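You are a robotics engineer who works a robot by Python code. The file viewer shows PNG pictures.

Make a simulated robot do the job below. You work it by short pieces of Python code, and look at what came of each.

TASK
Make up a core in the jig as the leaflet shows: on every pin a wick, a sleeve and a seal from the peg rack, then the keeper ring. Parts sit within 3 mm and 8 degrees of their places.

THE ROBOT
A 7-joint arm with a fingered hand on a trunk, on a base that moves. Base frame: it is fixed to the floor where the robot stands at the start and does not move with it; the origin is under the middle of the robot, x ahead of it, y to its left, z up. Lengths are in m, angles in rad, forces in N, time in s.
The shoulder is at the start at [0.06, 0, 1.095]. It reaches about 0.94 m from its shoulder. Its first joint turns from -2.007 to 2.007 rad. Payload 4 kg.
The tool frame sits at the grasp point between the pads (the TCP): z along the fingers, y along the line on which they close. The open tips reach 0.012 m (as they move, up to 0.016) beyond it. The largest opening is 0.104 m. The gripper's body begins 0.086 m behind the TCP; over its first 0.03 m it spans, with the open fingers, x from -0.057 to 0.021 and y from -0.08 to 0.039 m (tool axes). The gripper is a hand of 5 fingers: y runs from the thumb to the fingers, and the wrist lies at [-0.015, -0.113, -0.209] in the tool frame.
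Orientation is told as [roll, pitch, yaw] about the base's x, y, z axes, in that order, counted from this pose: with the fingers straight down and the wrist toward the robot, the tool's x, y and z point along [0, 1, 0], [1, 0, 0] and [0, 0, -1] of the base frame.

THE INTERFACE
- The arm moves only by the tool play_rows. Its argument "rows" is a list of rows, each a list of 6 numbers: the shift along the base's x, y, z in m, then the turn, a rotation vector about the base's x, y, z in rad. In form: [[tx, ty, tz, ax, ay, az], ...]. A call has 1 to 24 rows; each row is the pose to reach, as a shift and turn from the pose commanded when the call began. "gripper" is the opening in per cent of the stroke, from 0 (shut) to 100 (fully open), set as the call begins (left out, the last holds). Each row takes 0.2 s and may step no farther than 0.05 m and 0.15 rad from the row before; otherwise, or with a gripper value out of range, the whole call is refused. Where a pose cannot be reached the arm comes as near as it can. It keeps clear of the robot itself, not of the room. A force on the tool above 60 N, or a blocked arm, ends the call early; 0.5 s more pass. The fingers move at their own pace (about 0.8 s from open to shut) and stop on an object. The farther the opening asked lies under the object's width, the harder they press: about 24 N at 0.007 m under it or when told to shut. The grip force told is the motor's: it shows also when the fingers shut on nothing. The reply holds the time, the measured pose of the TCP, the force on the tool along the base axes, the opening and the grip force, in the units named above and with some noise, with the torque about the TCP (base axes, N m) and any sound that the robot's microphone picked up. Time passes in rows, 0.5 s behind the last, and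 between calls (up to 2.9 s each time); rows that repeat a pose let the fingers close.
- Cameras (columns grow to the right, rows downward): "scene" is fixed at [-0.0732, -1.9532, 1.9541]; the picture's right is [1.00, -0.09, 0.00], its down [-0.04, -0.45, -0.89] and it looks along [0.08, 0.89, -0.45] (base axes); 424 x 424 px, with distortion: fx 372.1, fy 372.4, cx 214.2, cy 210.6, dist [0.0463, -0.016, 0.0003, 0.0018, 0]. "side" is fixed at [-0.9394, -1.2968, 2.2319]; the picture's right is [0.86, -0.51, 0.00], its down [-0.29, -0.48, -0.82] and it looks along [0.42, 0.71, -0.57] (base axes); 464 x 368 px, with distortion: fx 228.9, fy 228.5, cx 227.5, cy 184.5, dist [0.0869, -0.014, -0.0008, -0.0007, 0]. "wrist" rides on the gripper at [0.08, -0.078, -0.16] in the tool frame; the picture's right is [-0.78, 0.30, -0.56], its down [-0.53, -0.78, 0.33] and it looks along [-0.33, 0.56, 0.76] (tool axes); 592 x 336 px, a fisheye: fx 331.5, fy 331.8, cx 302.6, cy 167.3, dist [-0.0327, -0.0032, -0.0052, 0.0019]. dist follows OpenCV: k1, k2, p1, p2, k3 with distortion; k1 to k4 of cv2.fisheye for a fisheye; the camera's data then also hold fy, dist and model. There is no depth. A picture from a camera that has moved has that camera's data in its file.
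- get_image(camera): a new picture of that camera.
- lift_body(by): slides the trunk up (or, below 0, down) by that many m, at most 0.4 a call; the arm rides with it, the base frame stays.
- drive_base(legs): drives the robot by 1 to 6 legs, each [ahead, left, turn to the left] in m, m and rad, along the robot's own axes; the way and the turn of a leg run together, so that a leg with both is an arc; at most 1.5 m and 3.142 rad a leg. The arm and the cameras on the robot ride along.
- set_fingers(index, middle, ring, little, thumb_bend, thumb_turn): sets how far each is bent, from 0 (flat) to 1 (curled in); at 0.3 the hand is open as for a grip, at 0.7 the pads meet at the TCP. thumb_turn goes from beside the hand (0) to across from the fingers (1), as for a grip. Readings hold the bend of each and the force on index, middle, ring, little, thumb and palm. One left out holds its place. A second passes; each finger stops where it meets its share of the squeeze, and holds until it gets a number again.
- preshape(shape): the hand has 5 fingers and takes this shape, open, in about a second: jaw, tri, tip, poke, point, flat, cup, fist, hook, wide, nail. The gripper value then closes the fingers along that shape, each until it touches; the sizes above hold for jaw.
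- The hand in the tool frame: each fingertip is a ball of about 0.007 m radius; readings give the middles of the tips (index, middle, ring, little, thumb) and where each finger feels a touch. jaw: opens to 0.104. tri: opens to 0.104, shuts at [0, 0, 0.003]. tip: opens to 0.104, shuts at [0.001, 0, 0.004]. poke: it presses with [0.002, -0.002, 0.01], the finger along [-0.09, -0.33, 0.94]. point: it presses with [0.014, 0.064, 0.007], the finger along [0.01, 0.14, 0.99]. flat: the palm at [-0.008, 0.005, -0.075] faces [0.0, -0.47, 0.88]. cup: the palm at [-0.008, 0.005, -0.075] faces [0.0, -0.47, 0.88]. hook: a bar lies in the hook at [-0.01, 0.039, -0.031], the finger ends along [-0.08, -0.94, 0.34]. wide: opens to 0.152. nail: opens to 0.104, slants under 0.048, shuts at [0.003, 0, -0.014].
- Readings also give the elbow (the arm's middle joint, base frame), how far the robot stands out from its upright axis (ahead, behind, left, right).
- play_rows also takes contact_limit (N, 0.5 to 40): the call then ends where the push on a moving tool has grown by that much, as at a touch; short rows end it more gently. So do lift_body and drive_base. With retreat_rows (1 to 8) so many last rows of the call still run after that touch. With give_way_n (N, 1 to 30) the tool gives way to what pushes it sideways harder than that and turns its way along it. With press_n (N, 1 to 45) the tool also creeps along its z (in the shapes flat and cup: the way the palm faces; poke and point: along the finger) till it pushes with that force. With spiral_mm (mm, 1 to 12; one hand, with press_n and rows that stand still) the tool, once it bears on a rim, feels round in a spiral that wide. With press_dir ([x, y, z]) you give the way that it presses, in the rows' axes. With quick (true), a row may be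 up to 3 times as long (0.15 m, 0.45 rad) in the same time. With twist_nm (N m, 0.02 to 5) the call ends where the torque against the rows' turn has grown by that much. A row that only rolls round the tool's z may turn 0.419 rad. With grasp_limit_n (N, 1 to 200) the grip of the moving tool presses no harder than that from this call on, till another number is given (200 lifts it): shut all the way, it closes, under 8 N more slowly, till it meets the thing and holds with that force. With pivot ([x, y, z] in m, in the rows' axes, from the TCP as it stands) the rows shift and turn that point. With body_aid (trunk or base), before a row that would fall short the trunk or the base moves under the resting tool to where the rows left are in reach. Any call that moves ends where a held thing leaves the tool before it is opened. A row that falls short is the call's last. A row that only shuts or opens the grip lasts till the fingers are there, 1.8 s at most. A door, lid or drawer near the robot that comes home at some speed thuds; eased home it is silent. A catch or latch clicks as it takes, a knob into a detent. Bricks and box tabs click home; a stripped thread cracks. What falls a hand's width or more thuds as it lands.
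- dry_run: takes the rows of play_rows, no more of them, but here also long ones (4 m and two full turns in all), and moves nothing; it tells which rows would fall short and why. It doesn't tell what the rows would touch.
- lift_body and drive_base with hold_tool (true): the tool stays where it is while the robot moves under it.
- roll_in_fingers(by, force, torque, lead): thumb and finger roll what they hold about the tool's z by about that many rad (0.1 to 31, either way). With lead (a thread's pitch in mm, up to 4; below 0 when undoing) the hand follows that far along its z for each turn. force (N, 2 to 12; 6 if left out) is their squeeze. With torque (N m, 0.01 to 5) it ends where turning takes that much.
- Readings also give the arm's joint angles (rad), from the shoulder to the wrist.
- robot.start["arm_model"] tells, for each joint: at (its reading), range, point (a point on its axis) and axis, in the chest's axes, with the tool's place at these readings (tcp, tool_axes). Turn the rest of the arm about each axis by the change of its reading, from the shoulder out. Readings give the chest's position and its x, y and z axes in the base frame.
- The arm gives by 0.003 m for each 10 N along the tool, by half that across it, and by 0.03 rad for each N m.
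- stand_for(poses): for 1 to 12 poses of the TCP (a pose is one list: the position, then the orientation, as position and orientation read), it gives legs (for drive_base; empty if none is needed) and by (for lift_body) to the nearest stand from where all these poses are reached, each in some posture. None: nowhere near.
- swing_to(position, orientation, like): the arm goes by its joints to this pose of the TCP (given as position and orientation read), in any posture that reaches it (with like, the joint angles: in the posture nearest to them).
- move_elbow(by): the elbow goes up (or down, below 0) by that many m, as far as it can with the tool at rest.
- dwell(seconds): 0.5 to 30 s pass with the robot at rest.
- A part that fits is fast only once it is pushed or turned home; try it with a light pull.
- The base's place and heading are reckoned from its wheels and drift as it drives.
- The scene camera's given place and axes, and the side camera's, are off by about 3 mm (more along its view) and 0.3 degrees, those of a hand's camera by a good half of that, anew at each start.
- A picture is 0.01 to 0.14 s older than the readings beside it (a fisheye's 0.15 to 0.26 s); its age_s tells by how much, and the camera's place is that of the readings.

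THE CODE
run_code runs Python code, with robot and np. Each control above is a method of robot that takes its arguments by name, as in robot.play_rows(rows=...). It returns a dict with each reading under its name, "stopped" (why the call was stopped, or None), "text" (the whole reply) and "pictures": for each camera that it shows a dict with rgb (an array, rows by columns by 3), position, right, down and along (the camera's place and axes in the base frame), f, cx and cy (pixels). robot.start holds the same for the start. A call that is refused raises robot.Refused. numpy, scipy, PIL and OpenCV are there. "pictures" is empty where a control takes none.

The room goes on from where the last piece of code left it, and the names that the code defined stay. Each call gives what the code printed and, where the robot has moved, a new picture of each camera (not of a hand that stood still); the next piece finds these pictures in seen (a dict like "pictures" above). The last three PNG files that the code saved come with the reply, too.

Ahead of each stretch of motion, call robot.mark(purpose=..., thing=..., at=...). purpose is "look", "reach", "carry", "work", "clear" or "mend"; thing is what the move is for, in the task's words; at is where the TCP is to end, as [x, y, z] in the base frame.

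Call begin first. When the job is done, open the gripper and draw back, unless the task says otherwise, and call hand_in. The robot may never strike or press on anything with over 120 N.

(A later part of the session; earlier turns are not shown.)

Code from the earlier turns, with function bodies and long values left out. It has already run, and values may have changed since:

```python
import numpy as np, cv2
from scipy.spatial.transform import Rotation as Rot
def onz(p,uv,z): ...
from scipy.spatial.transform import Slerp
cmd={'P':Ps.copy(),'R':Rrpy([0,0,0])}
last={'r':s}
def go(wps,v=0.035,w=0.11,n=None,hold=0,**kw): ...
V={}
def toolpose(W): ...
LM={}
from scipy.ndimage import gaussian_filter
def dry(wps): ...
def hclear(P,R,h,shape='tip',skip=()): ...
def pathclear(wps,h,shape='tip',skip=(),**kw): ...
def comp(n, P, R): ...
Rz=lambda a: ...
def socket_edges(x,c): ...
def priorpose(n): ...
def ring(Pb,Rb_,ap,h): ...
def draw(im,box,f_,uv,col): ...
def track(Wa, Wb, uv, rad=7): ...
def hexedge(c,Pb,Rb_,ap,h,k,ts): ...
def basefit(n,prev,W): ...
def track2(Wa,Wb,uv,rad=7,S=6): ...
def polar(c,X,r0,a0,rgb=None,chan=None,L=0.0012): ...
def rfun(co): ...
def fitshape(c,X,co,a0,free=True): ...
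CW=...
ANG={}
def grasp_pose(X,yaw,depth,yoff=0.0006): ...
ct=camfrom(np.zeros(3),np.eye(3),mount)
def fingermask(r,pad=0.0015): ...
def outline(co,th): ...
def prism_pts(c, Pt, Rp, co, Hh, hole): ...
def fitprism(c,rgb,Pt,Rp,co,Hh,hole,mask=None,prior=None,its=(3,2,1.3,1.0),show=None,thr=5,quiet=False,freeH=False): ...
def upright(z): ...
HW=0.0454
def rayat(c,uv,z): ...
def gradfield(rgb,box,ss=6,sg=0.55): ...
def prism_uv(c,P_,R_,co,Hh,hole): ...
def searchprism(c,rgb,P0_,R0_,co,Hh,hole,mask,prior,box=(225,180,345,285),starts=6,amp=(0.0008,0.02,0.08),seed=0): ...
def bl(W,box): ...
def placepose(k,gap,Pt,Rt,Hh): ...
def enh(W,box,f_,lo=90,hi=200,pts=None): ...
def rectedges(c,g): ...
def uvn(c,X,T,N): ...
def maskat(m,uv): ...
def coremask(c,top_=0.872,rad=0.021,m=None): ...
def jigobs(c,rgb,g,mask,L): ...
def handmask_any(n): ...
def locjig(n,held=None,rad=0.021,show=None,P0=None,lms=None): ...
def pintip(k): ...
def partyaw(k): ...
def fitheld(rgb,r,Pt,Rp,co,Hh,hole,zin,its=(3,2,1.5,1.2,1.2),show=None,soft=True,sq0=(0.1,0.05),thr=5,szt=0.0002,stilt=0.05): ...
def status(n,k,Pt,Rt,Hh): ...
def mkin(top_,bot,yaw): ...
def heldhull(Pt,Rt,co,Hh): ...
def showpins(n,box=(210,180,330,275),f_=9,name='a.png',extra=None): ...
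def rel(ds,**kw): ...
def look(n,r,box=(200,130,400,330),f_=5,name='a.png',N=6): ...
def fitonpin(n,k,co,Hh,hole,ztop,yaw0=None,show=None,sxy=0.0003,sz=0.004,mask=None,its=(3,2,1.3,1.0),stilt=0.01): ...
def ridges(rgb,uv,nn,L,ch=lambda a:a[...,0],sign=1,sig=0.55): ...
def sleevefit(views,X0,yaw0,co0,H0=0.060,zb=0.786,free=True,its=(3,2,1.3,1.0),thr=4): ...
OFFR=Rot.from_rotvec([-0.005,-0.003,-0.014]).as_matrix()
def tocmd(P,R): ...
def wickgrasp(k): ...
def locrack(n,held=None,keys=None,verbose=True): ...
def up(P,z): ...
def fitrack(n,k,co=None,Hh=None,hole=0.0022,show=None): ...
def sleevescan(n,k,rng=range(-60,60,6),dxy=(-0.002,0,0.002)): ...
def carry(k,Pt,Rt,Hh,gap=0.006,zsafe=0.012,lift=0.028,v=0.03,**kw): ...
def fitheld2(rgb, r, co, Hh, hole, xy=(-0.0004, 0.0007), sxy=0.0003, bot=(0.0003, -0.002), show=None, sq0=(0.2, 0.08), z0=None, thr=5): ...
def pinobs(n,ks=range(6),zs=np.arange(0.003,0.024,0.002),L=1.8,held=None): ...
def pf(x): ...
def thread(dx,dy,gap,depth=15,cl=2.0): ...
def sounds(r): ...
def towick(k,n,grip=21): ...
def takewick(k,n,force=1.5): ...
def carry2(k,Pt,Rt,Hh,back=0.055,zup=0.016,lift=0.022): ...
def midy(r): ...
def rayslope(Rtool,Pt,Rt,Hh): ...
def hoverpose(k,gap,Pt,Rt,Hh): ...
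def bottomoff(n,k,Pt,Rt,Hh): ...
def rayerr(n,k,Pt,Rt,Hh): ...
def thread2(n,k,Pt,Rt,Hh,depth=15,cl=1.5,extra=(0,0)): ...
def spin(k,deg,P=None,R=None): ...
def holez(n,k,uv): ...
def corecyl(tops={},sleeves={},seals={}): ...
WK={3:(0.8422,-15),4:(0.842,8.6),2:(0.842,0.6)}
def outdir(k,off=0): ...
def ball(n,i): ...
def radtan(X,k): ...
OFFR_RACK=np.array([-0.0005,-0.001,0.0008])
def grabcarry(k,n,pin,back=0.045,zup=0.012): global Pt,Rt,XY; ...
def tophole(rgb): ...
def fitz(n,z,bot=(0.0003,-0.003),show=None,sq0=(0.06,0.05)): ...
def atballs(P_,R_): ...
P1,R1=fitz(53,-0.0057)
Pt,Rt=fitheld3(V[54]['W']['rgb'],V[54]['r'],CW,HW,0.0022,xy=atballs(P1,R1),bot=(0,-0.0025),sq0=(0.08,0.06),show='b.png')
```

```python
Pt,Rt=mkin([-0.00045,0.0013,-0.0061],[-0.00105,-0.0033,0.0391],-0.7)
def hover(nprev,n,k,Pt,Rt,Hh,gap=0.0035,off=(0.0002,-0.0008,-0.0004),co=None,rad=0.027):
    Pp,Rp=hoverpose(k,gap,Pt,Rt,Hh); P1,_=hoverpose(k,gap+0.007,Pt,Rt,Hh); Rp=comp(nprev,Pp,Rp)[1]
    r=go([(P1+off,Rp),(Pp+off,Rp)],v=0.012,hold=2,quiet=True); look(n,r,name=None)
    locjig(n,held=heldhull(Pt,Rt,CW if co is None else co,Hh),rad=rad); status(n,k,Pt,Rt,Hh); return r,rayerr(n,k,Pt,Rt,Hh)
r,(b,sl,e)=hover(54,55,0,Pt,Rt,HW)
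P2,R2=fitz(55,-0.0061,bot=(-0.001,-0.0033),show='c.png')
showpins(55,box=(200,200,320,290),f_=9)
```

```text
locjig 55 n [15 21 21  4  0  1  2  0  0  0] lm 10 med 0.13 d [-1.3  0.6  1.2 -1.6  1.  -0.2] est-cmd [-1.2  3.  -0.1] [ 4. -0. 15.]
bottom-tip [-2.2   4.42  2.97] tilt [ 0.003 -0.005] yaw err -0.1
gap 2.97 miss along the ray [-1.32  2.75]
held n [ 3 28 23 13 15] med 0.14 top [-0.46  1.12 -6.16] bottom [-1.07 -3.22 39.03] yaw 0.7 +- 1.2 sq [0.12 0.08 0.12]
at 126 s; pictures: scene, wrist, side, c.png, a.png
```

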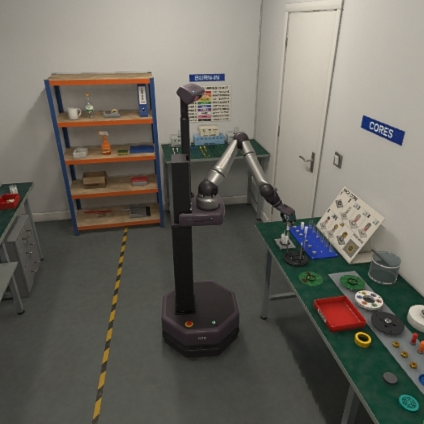

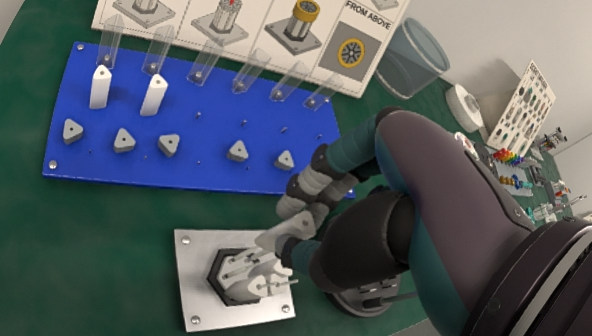

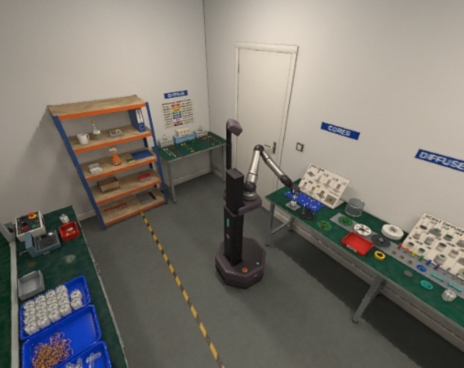

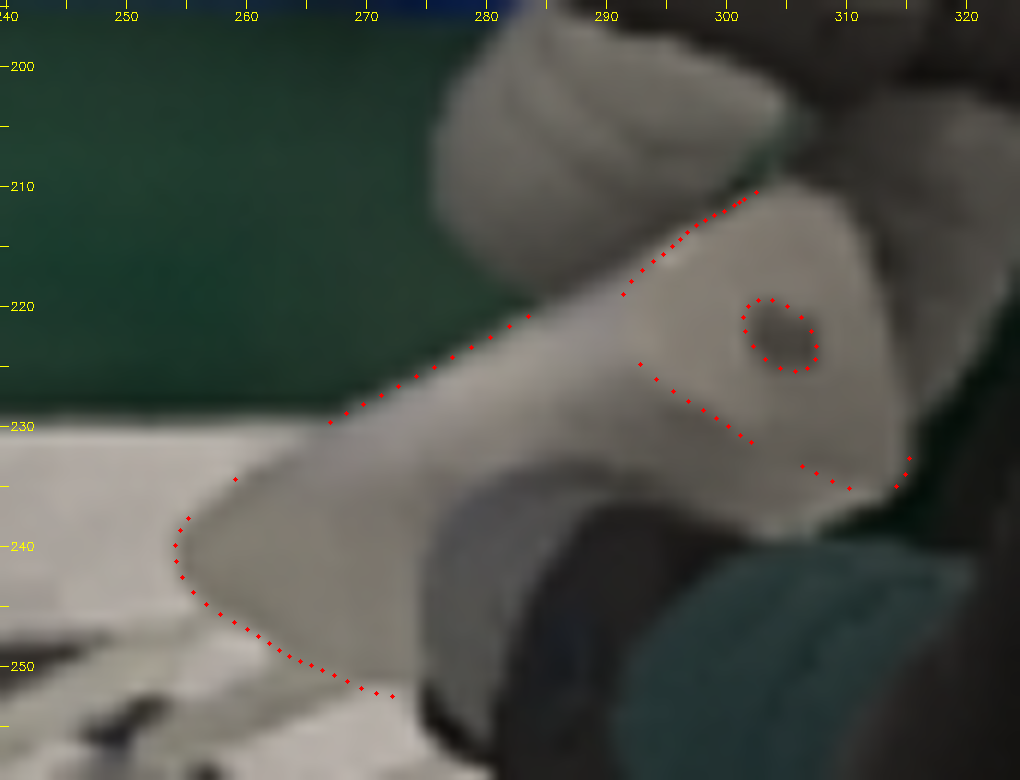

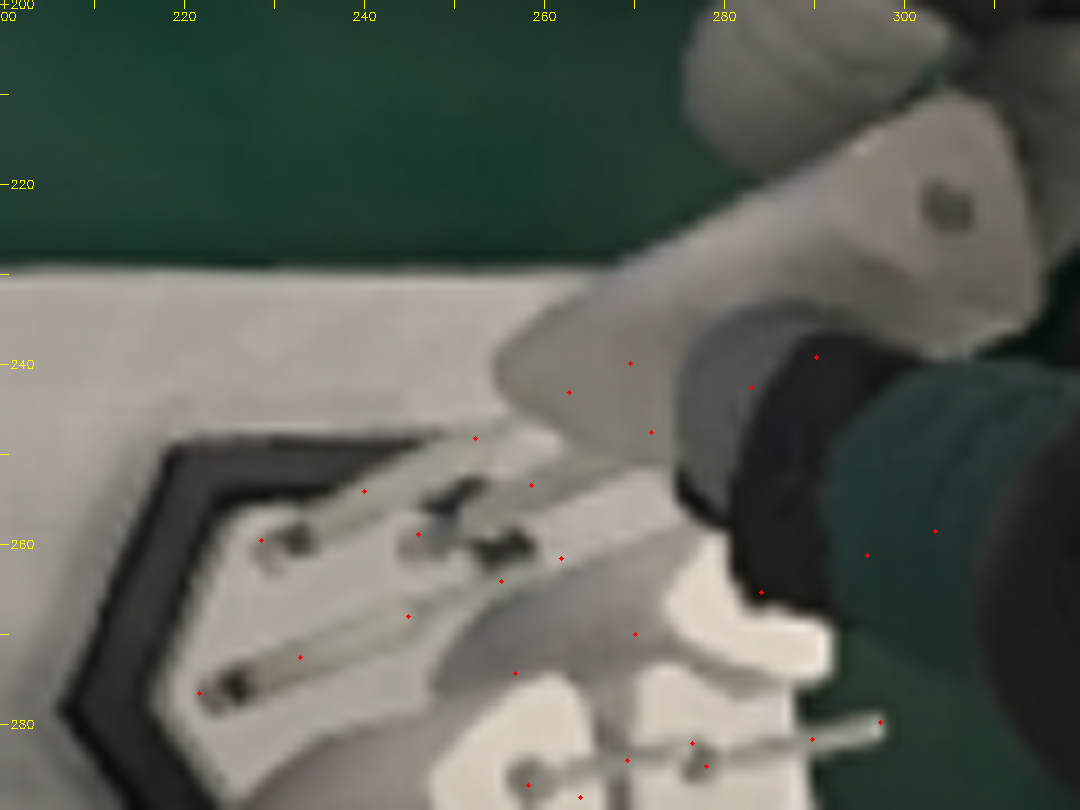

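```python
look(56,None,name=None); V[56]['r']=dict(r); V[56]['r']['position']=list(toolpose(V[56]['W'])[0])
locjig(56,held=heldhull(Pt,Rt,CW,HW),rad=0.027); b,sl,e=rayerr(56,0,Pt,Rt,HW); print(r['position'],cmd['P'],toolpose(V[56]['W'])[0],r['joint angles'],V[54]['r']['joint angles'])
```

```text
locjig 56 n [15 21 21  4  0  1  2  0  0  0] lm 10 med 0.14 d [-1.8 -0.3  0.6 -2.1  1.1 -0.3] est-cmd [-1.2  3.1 -0.1] [ 3. -0. 14.]
gap 3.02 miss along the ray [-1.3   2.79]
[0.513, -0.1202, 0.9099] [ 0.5134 -0.1215  0.9118] [ 0.5139 -0.1181  0.9111] [-0.675, 0.846, -1.154, 2.152, -1.047, -0.572, 1.602] [-0.543, 0.824, -1.105, 1.991, -1.365, -0.557, 1.864]
at 126 s; pictures: none, as the robot has not moved
```

```python
def closein(n,k,Pt,Rt,Hh,gap=2.0,co=None,rad=0.027,gain=1.0):
    b,sl,e=rayerr(n,k,Pt,Rt,Hh); d_=(-gap*sl-b); d_[:2]*=gain
    r=rel([d_*0.6,d_,d_,d_],quiet=True); look(n+1,r,name=None); locjig(n+1,held=heldhull(Pt,Rt,CW if co is None else co,Hh),rad=rad); return r,rayerr(n+1,k,Pt,Rt,Hh)
r,(b,sl,e)=closein(56,0,Pt,Rt,HW,gap=2.4)
if np.linalg.norm(e)<1.3:
    r=thread2(57,0,Pt,Rt,HW,extra=(0,0.2)); print(r['stopped'],r['ft_force']); look(58,r,name=None); locjig(58,held=heldhull(Pt,Rt,CW,HW),rad=0.027); status(58,0,Pt,Rt,HW)
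    P2,R2=fitz(58,-0.0061,bot=(-0.001,-0.0033),show='c.png'); status(58,0,P2,R2,HW)
```

```text
gap 3.02 miss along the ray [-1.3   2.79]
locjig 57 n [15 21 19  3  0  1  1  0  0  0] lm 10 med 0.17 d [-1.1  0.  -0.3 -0.3  1.4  1.1] est-cmd [-0.3  2.  -0.3] [ 4.  1. 14.]
gap 2.21 miss along the ray [ 0.87 -0.93]
gap 2.21 miss along the ray [ 0.87 -0.93]
None [0.0, -0.3, 0.5]
locjig 58 n [15 21 19  3  0  1  2  0  0  0] lm 10 med 0.18 d [-1.2  0.4  1.3  0.3  1.8  0.6] est-cmd [-0.5  1.1  0.5] [ 4.  1. 15.]
bottom-tip [ -0.23  -0.78 -14.28] tilt [ 0.004 -0.005] yaw err -0.1
held n [ 2 31 20 12 15] med 0.16 top [-0.51  1.23 -6.16] bottom [-1.09 -3.05 39.04] yaw -2.1 +- 1.3 sq [0.09 0.06 0.13]
bottom-tip [ -0.02  -0.91 -14.23] tilt [-0.003 -0.003] yaw err -1.4
at 129 s; pictures: scene, wrist, side, c.png
```

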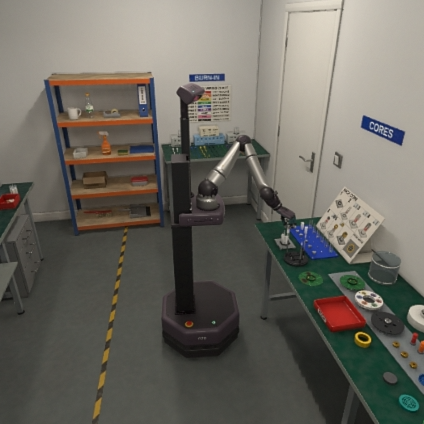

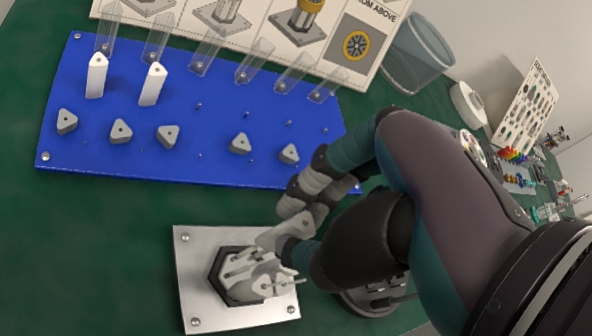

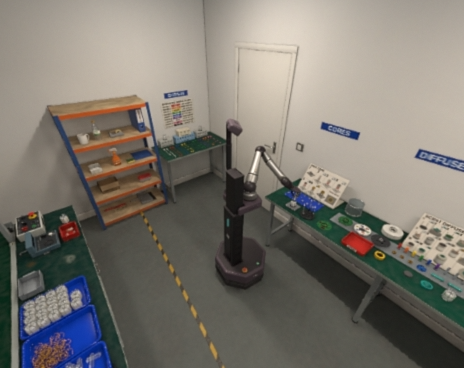

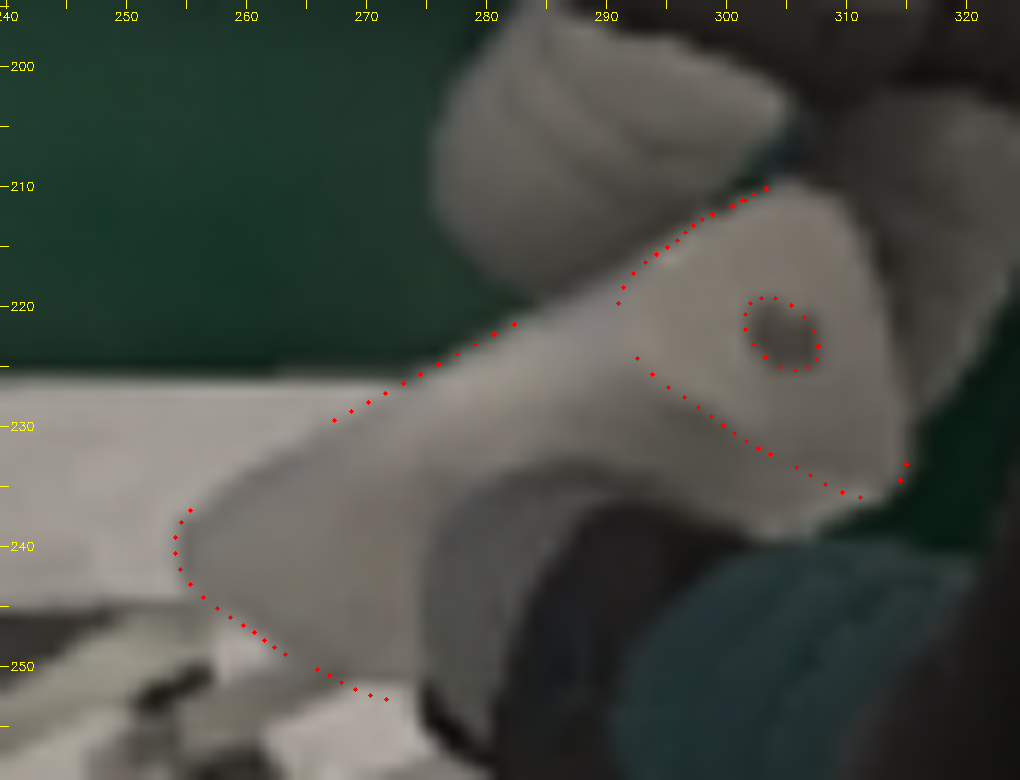

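```python
def release(n,k,g=15,rows=3):
    robot.mark(purpose='clear',thing='wick',at=[float(x) for x in cmd['P']])
    r=rel([(0,0,0)]*rows,gripper=g,quiet=True); print(r['fingertips'],r['finger forces'],sounds(r))
    look(n,r,box=(200,185,340,305),f_=8); locjig(n,rad=0.027)
    fitonpin(n,k,CW,HW,0.0022,0.8425,show=((205,205,305,285),11,'b.png'),its=(4,3,2,1.3,1.0)); return r
r=release(59,0)
```

```text
[[0.009, 0.0129, 0.0038], [-0.009, 0.0144, 0.0042], [-0.0252, -0.0063, -0.0572], [-0.036, -0.0083, -0.0635], [0.0, -0.0159, 0.0033]] [0.3, 0.2, 0.0, 0.0, 0.0, 0.1] []
locjig 59 n [15 21 19  3  0  1  2  0  0  0] lm 10 med 0.13 d [-1.2  0.4  0.4 -0.5  1.9  1.1] est-cmd [-0.3  1.1 -0.5] [ 4.  1. 15.]
n [ 1 24 11 30  7] med px 0.26 bias [-0.01  0.26] H 45.4 sd [ 0.19  0.34  0.73  6.12  4.8  20.29]
pin 0 top z 0.8443 dxy [-2.19 -0.16] yaw err 11.3 tilt [-0.041  0.076]
at 131 s; pictures: scene, wrist, side, a.png, b.png
```

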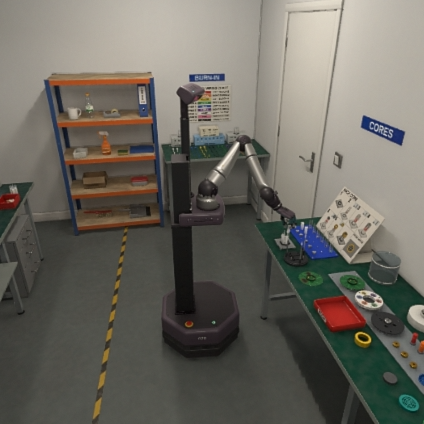

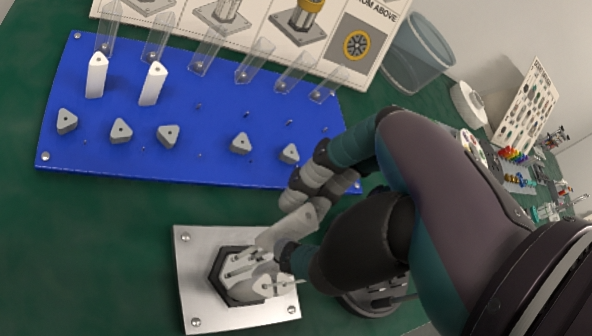

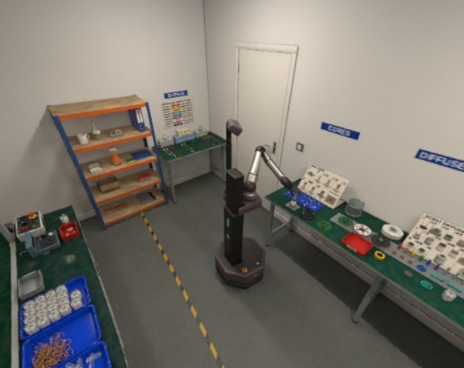

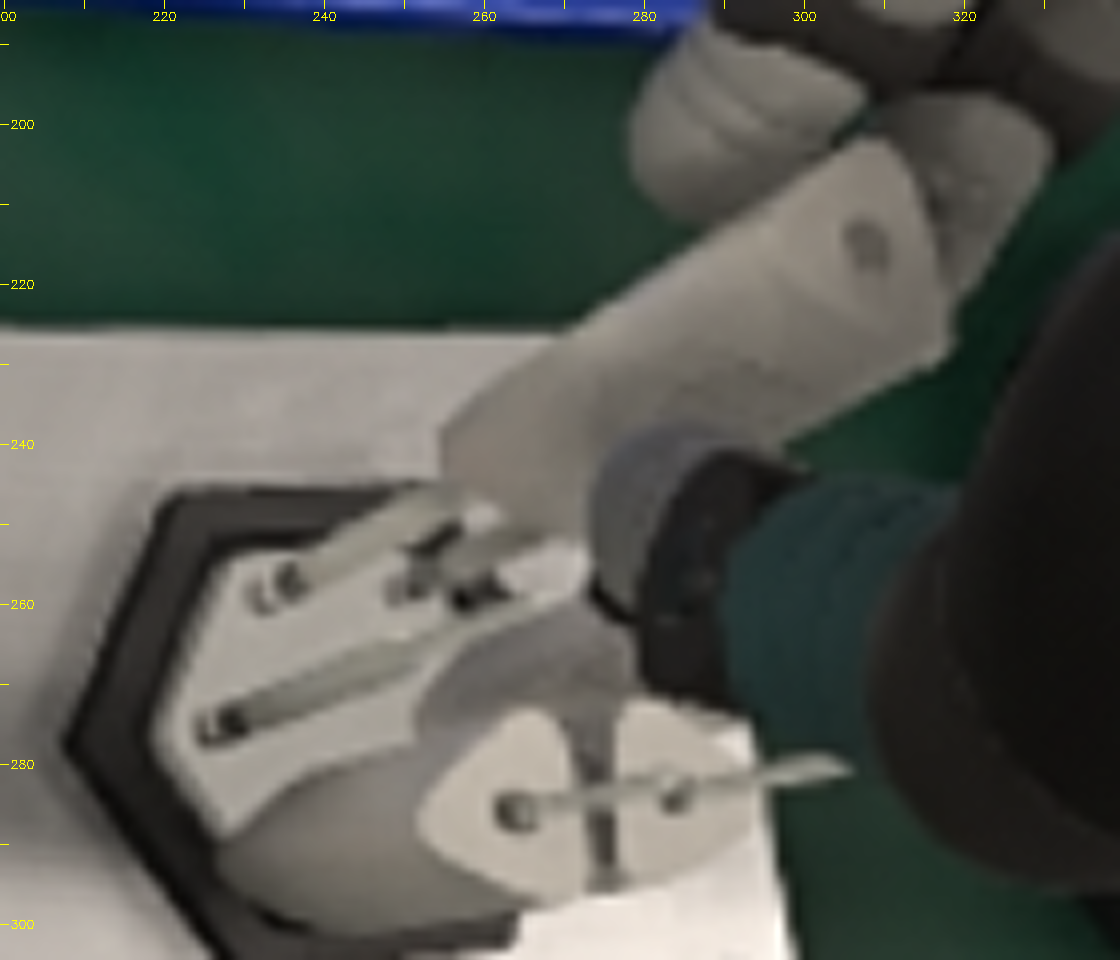

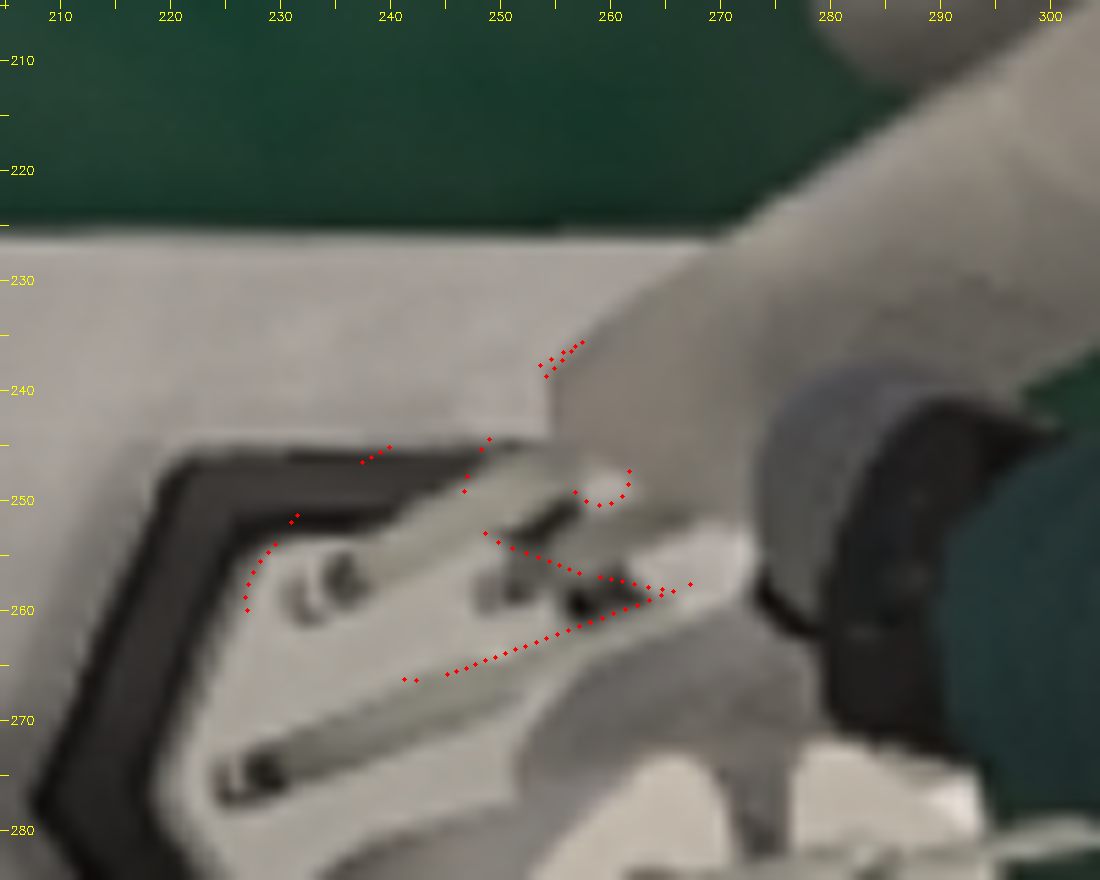

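```python
r=release(60,0,g=23)
```

```text
[[0.0087, 0.0192, 0.004], [-0.0094, 0.0194, 0.0039], [-0.0251, -0.0067, -0.0554], [-0.0367, -0.0084, -0.062], [0.0001, -0.0199, 0.0028]] [0.1, 0.0, 0.0, 0.0, 0.0, 0.1] []
locjig 60 n [15 21 19  3  0  1  2  0  0  0] lm 10 med 0.14 d [-1.2  0.4  0.4 -0.2  2.2  1.8] est-cmd [-0.3  1.2 -0.5] [ 4.  1. 15.]
n [17 36 32 30 15] med px 0.11 bias [ 0.05 -0.11] H 45.4 sd [ 0.2   0.38  0.77  3.32  1.97 11.2 ]
pin 0 top z 0.8423 dxy [-0.62 -0.28] yaw err 17.6 tilt [0.016 0.006]
at 132 s; pictures: scene, wrist, side, a.png, b.png
```

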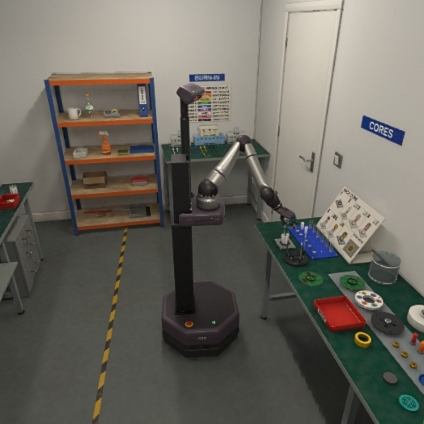

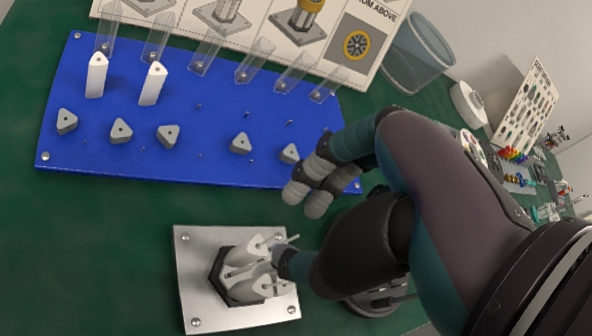

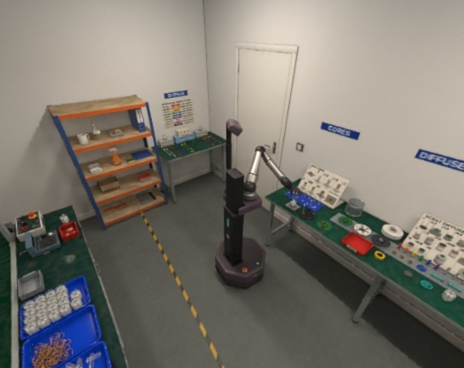

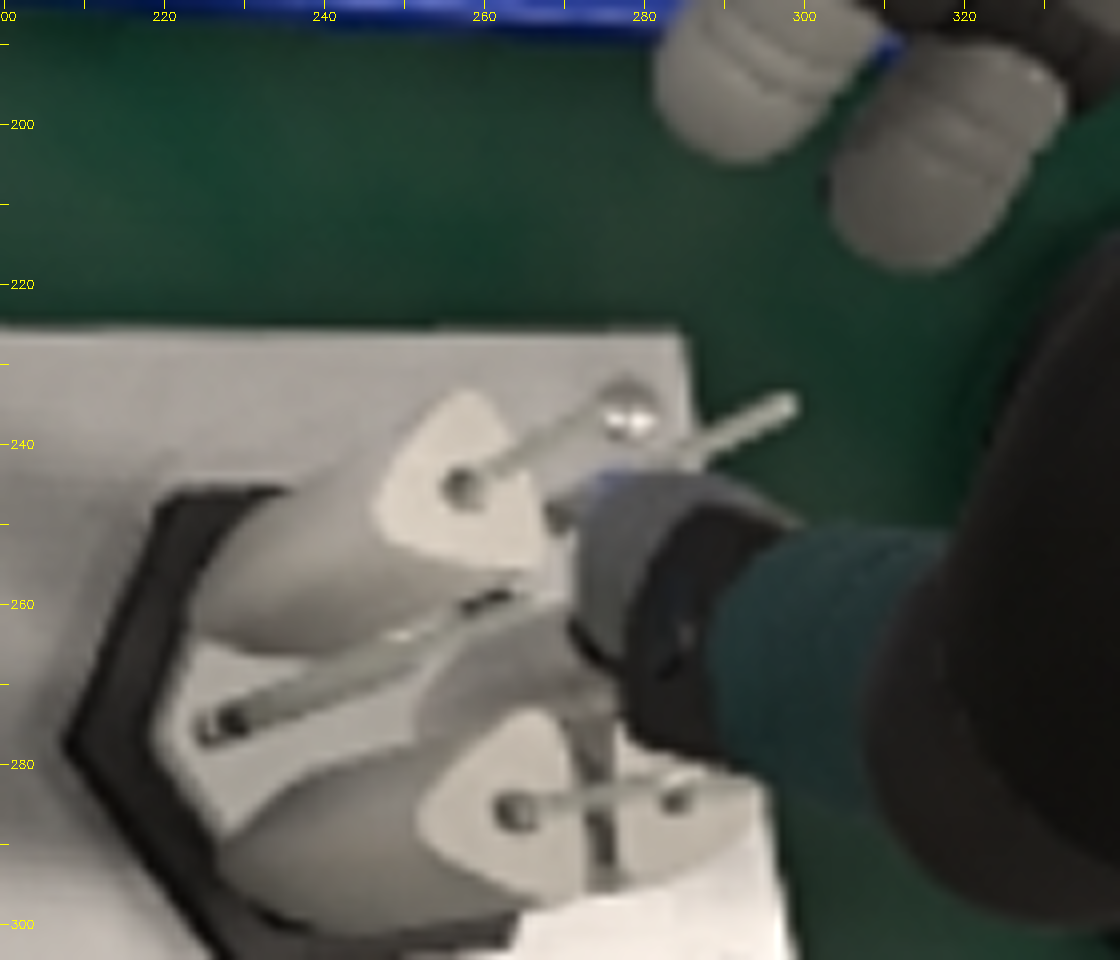

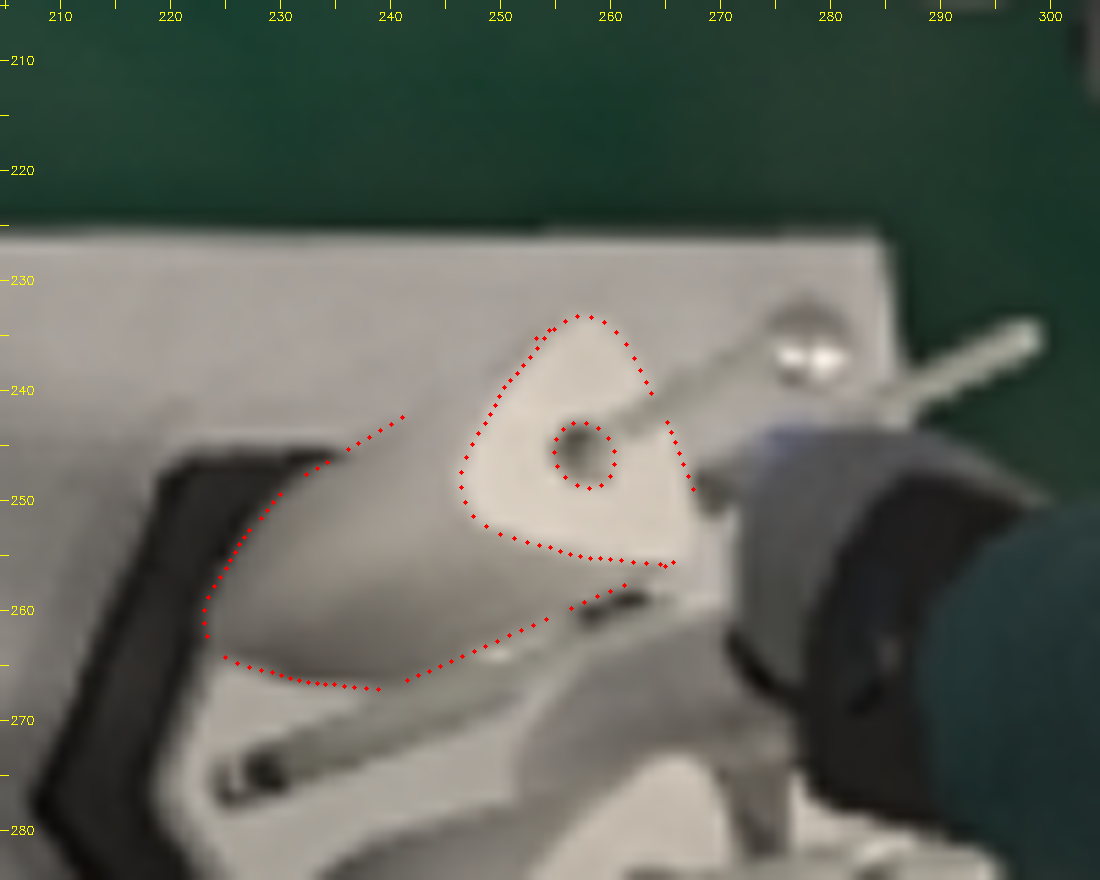

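```python
WK[0]=(0.8425,17.6); corecyl(WK)
PtN,RtN=mkin([0,-0.0013,-0.0035],[0,-0.0027,0.0419],0)
def towick(k,n,grip=27,hh=0.0215):
    Pg,Rg=wickgrasp(k); Pg=Pg+OFFR_RACK; Rg=OFFR@Rg
    Rm=Slerp([0,1],Rot.from_matrix([cmd['R'],Rg])); dv=Pg-cmd['P']; dv[2]=0; u=dv/np.linalg.norm(dv)
    wps=[(cmd['P']+0.35*dv+[0,0,0.003],Rm(0.4).as_matrix()),(Pg-0.035*u+[0,0,0.052],Rm(0.88).as_matrix()),(Pg-0.004*u+[0,0,0.03],Rg),(up(Pg,0.014),Rg)]
    cl=pathclear(wps+[(Pg,Rg)],hh,'tip',skip=(k,)); print(cl)
    if cl[0]>1.5 and dry(wps):
        robot.mark(purpose='reach',thing='wick',at=[float(x) for x in Pg])
        if last.get('shape')!='tip': robot.preshape(shape='tip'); last['shape']='tip'
        r=go(wps,v=0.03,hold=2,gripper=grip,quiet=True); print(r['stopped'],r['opening'],r['fingertips'],sounds(r)); look(n,r,name=None); locrack(n)
        Pw,aw=fitrack(n,k,show=((235,205,320,270),10,'b.png')); ANG[k]=aw; return r
OFFR_RACK=np.array([0,-0.0005,0.0005])
print(hclear(cmd['P'],cmd['R'],0.059,'tip')[:3])
r=towick('w1',61)
```

```text
[(29.2, 'pin2', 't1'), (34.4, 'pin1', 't1'), (42.2, 'W2b', 't1')]
(9.8, 'g1', 'f2', 34, 36)
every row is in reach
None 0.0265 [[-0.0001, 0.0208, 0.0047], [-0.0095, -0.0036, -0.0463], [-0.0251, -0.0068, -0.0551], [-0.0365, -0.0078, -0.0609], [0.0004, -0.0225, 0.0027]] []
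loc 61 [-0.8  0.3  0.1 -1.   2.6  1. ] {'s0': [0.0, -0.0], 's1': [0.2, 0.1], 's2': [0.0, 0.0], 'w0': [0.1, 0.0], 'w1': [-0.2, -0.2], 'rFL': [-0.3, 0.0], 'rBL': [0.0, 0.1]} sd [0.16 0.11 0.26 2.13 2.3  1.21]
bad [] est-cmd [-1.2  1.1  0.1] [ 7.  5. 16.]
n [24 29 26 27 15] med px 0.14 bias [0.21 0.01] H 45.4 sd [0.08 0.05 0.1  1.66 2.45 9.76]
w1 d [-0.04 -0.04  0.03] ang 22.3 was 22.053439998529697
at 136 s; pictures: scene, wrist, side, b.png
```

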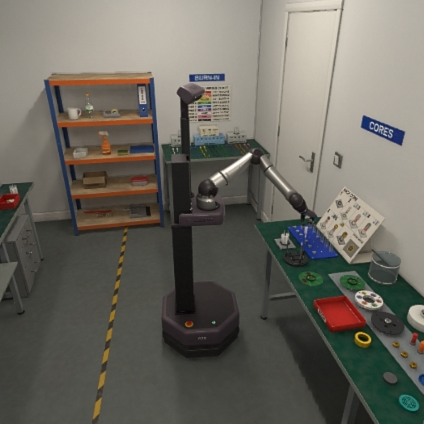

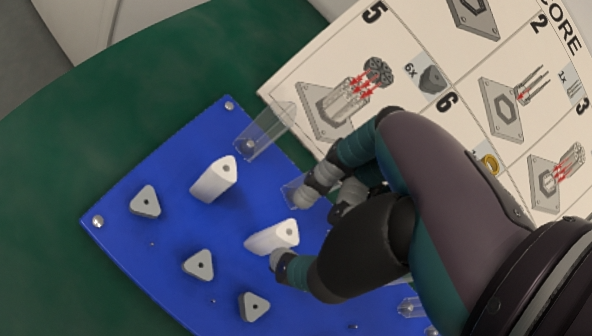

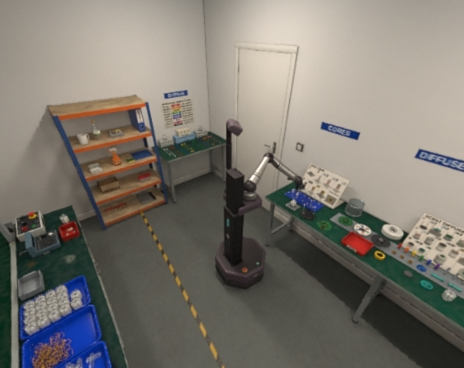

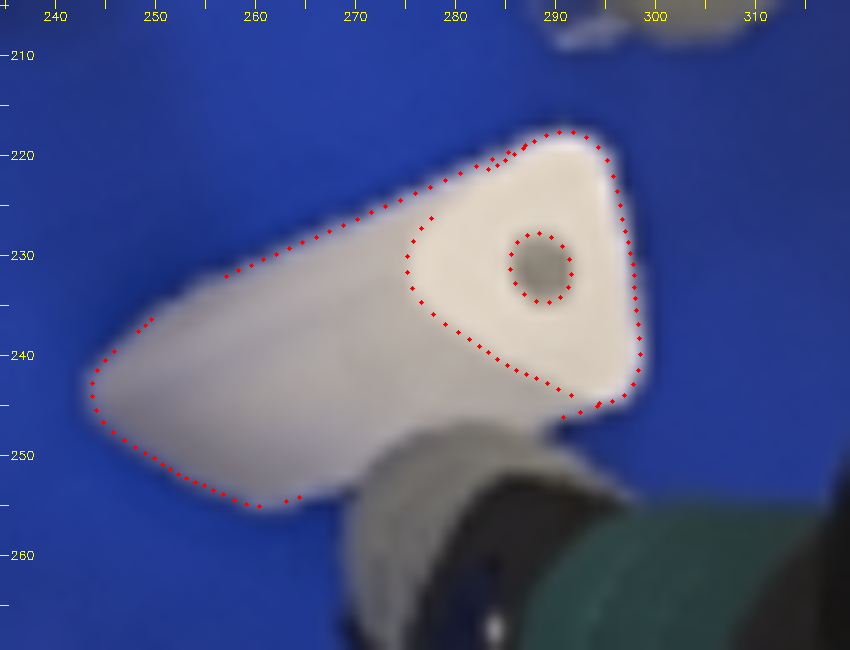

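```python
PtN,RtN=mkin([0.0001,-0.0017,-0.0035],[0.0001,-0.0031,0.0419],0)
def tophole(rgb):
    g=rgb[...,0].astype(float); d=gaussian_filter(g,3.5)-gaussian_filter(g,1.5); sub=d[219:232,294:309]; i=np.unravel_index(sub.argmax(),sub.shape); return np.array([294+i[1],219+i[0]],float)
def grab(k,n):
    global Pt,Rt,XY
    r=takewick(k,n)
    if r['stopped']: return r
    look(n+1,r,name=None); locrack(n+1)
    Pt0=V[n+1]['R'].T@(LM[k]-V[n+1]['P']); Rt0_=V[n+1]['R'].T@Rz(np.radians(ANG[k])); b0=Pt0-HW*Rt0_[:,2]; print('expected in hand',np.round(Pt0*1e3,2),np.round(b0*1e3,2))
    Pt,Rt=fitz(n+1,Pt0[2],bot=b0[:2],show='c.png'); XY=atballs(Pt,Rt); print(XY*1e3); return r
r=grab('w1',61)
```

```text
None
grip 0.0107 [1.5, 0.1, 0.0, 0.1, 1.6, 0.0] [[0.0008, 0.0122, 0.004], [-0.0088, -0.0033, -0.0498], [-0.0253, -0.0066, -0.0585], [-0.0354, -0.0079, -0.0648], [0.0002, -0.0159, 0.0032]] [[0.0006, 0.007, 0.0038], None, None, None, [0.0002, -0.0086, 0.0037]]
loc 62 [-1.4  0.5 -1.   1.3  1.1 -1. ] {'s0': [-0.3, -0.1], 's1': [0.2, -0.0], 's2': [-0.1, -0.1], 'w0': [0.1, 0.2], 'rFL': [-0.1, -0.0], 'rBL': [0.0, 0.1]} sd [0.14 0.09 0.26 2.16 2.12 1.19]
bad [] est-cmd [-0.6  1.1 -1. ] [ 9.  4. 14.]
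expected in hand [ 0.13 -2.02 -4.41] [ 0.05 -3.48 40.97]
held n [16 34 28 17 15] med 0.13 top [ 0.12 -1.76 -4.5 ] bottom [ 0.12 -4.24 40.83] yaw 2.9 +- 0.7 sq [0.06 0.07 0.05]
[ 0.1163 -2.2038]
at 138 s; pictures: scene, wrist, side, c.png
```

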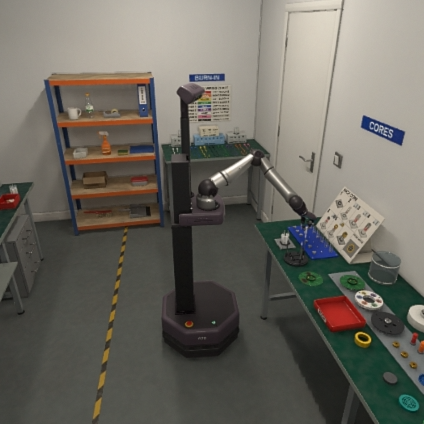

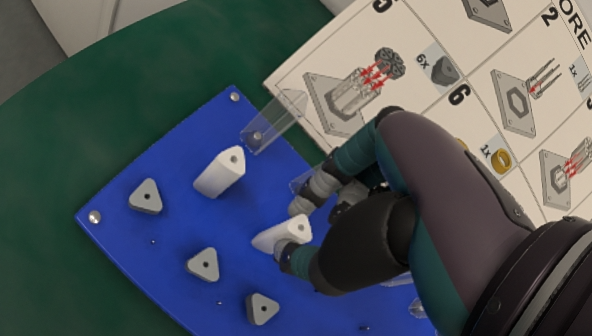

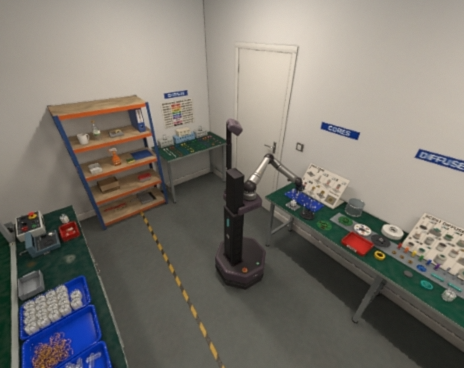

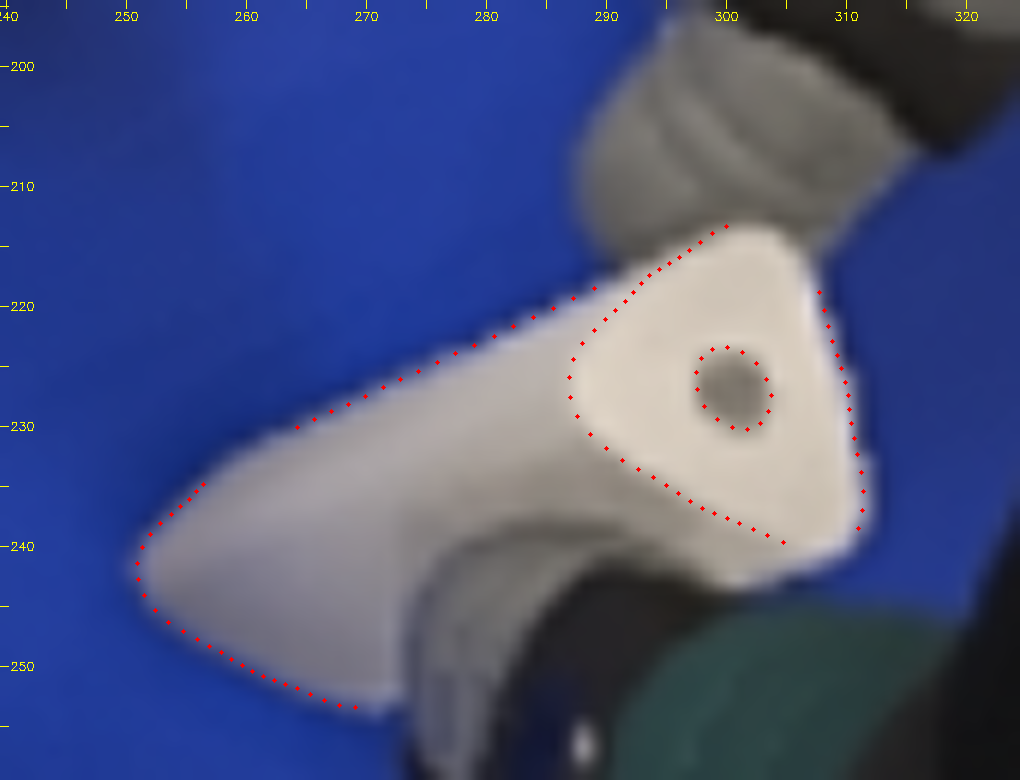

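```python
def carrymeasure(n,pin,back=0.03,zup=0.010):
    global Pt,Rt,XY
    m0=np.mean(np.array(V[n]['r']['fingertips'])[[0,4]],0)
    wps,Pp=carry2(pin,Pt,Rt,HW,back=back,zup=zup); print(pathclear(wps,0.014,'tip'),wps[-1][0])
    if dry(wps):
        robot.mark(purpose='carry',thing='wick',at=[float(x) for x in up(Pp,-0.018)])
        r=go(wps,v=0.024,hold=2,quiet=True); m1=np.mean(np.array(r['fingertips'])[[0,4]],0); print(r['stopped'],r['opening'],r['finger forces'],sounds(r),'mid',m0*1e3,m1*1e3); look(n+1,r,name=None)
        locjig(n+1,held=heldhull(Pt,Rt,CW,HW),rad=0.027); b0=Pt-HW*Rt[:,2]
        Pa,Ra=fitz(n+1,Pt[2]-0.0003,bot=b0[:2],show='c.png'); print('at balls',atballs(Pa,Ra)*1e3,'was',XY*1e3); Pt,Rt=Pa,Ra; status(n+1,pin,Pt,Rt,HW)
        return r
r=carrymeasure(62,5)
```

```text
(13.1, 'g1', 'f2', 0, 35) [ 0.5428 -0.1216  0.9235]
every row is in reach
None 0.0108 [1.3, 0.0, 0.0, 0.0, 1.2, 0.1] [] mid [ 0.5  -1.85  3.6 ] [ 0.5  -1.85  3.6 ]
locjig 63 n [ 6 21 13  3  0  0  1  0  0  0] lm 7 med 0.1 d [ 1.1  0.2 -0.3  0.3 -0.8 -2. ] est-cmd [ 0.7  0.1 -1.4] [ 5.  2. 12.]
held n [16 34 29 17 15] med 0.16 top [ 0.3  -2.22 -4.87] bottom [ 0.72 -3.62 40.5 ] yaw 5.3 +- 0.8 sq [0.11 0.15 0.05]
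at balls [ 0.3792 -2.4807] was [ 0.1163 -2.2038]
bottom-tip [25.31 19.05 12.  ] tilt [-0.016 -0.021] yaw err 2.3
at 141 s; pictures: scene, wrist, side, c.png
```

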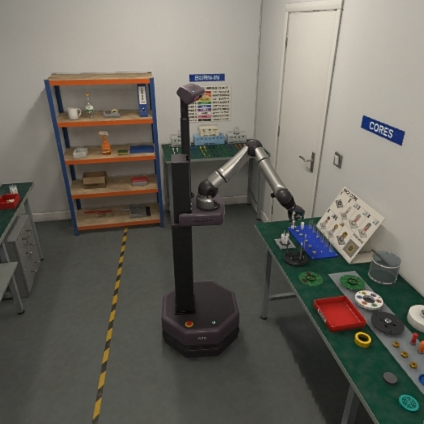

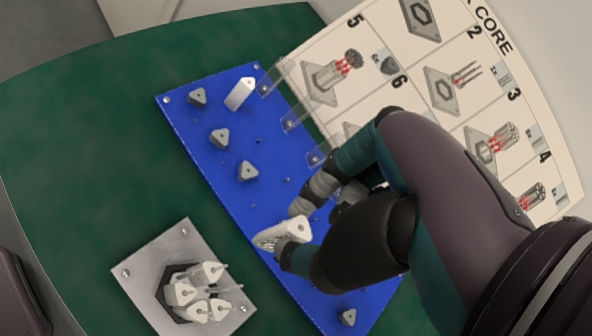

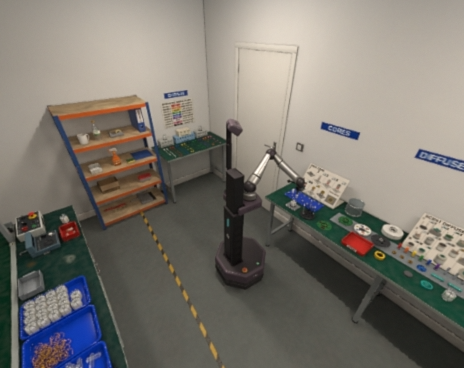

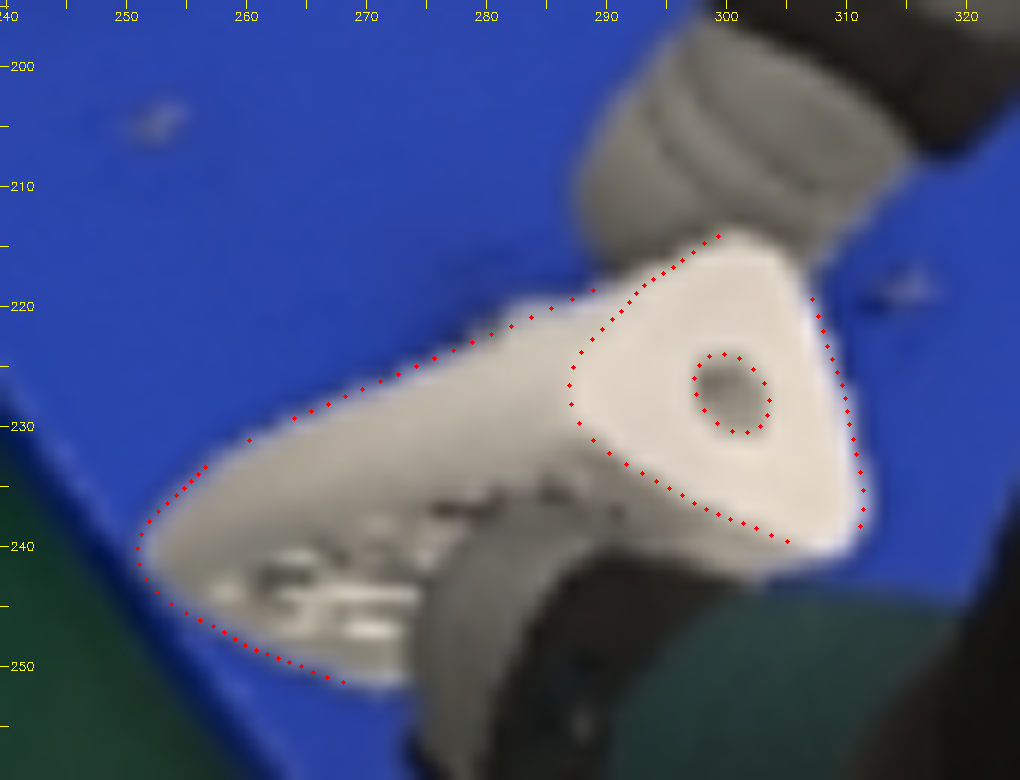

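```python
def placewick(n,k,off):
    r,(b,sl,e)=hover(n,n+1,k,Pt,Rt,HW,off=off); n+=1
    if np.linalg.norm(e)>1.3: r,(b,sl,e)=closein(n,k,Pt,Rt,HW,gap=2.4,gain=0.85); n+=1
    if np.linalg.norm(e)<1.3:
        r=thread2(n,k,Pt,Rt,HW); n+=1; print(r['stopped'],r['ft_force']); look(n,r,name=None); locjig(n,held=heldhull(Pt,Rt,CW,HW),rad=0.027); status(n,k,Pt,Rt,HW)
        P2,R2=fitz(n,Pt[2],bot=(Pt-HW*Rt[:,2])[:2],show='c.png',sq0=(0.1,0.1)); status(n,k,P2,R2,HW)
    return r,n
r,nv=placewick(63,5,(0.0007,0,-0.0004)); print(nv)
```

```text
locjig 64 n [ 5 21 20 19  0  0  1  2  0  0] lm 7 med 0.06 d [-0.8 -0.3 -0.1  1.4  0.6 -0.1] est-cmd [0.3 0.5 0.4] [ 9.  2. 20.]
bottom-tip [-0.92  1.08  3.5 ] tilt [-0.    -0.004] yaw err 0.5
gap 3.5 miss along the ray [1.05 0.64]
gap 3.5 miss along the ray [1.05 0.64]
None [0.0, -0.7, 0.2]
locjig 65 n [ 5 21 20 17  0  0  1  1  0  0] lm 7 med 0.06 d [-0.4  0.1  1.3  1.2  1.3  1.8] est-cmd [-0.2  0.3  2.2] [10.  1. 22.]
bottom-tip [ -0.49  -0.13 -13.25] tilt [-0.001 -0.005] yaw err 0.6
held n [16 34 28 16 15] med 0.16 top [ 0.36 -2.24 -4.93] bottom [ 0.57 -3.38 40.46] yaw 3.9 +- 0.9 sq [0.12 0.14 0.04]
bottom-tip [ -0.2   -0.13 -13.19] tilt [-0.008 -0.004] yaw err -0.8
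65
at 144 s; pictures: scene, wrist, side, c.png
```

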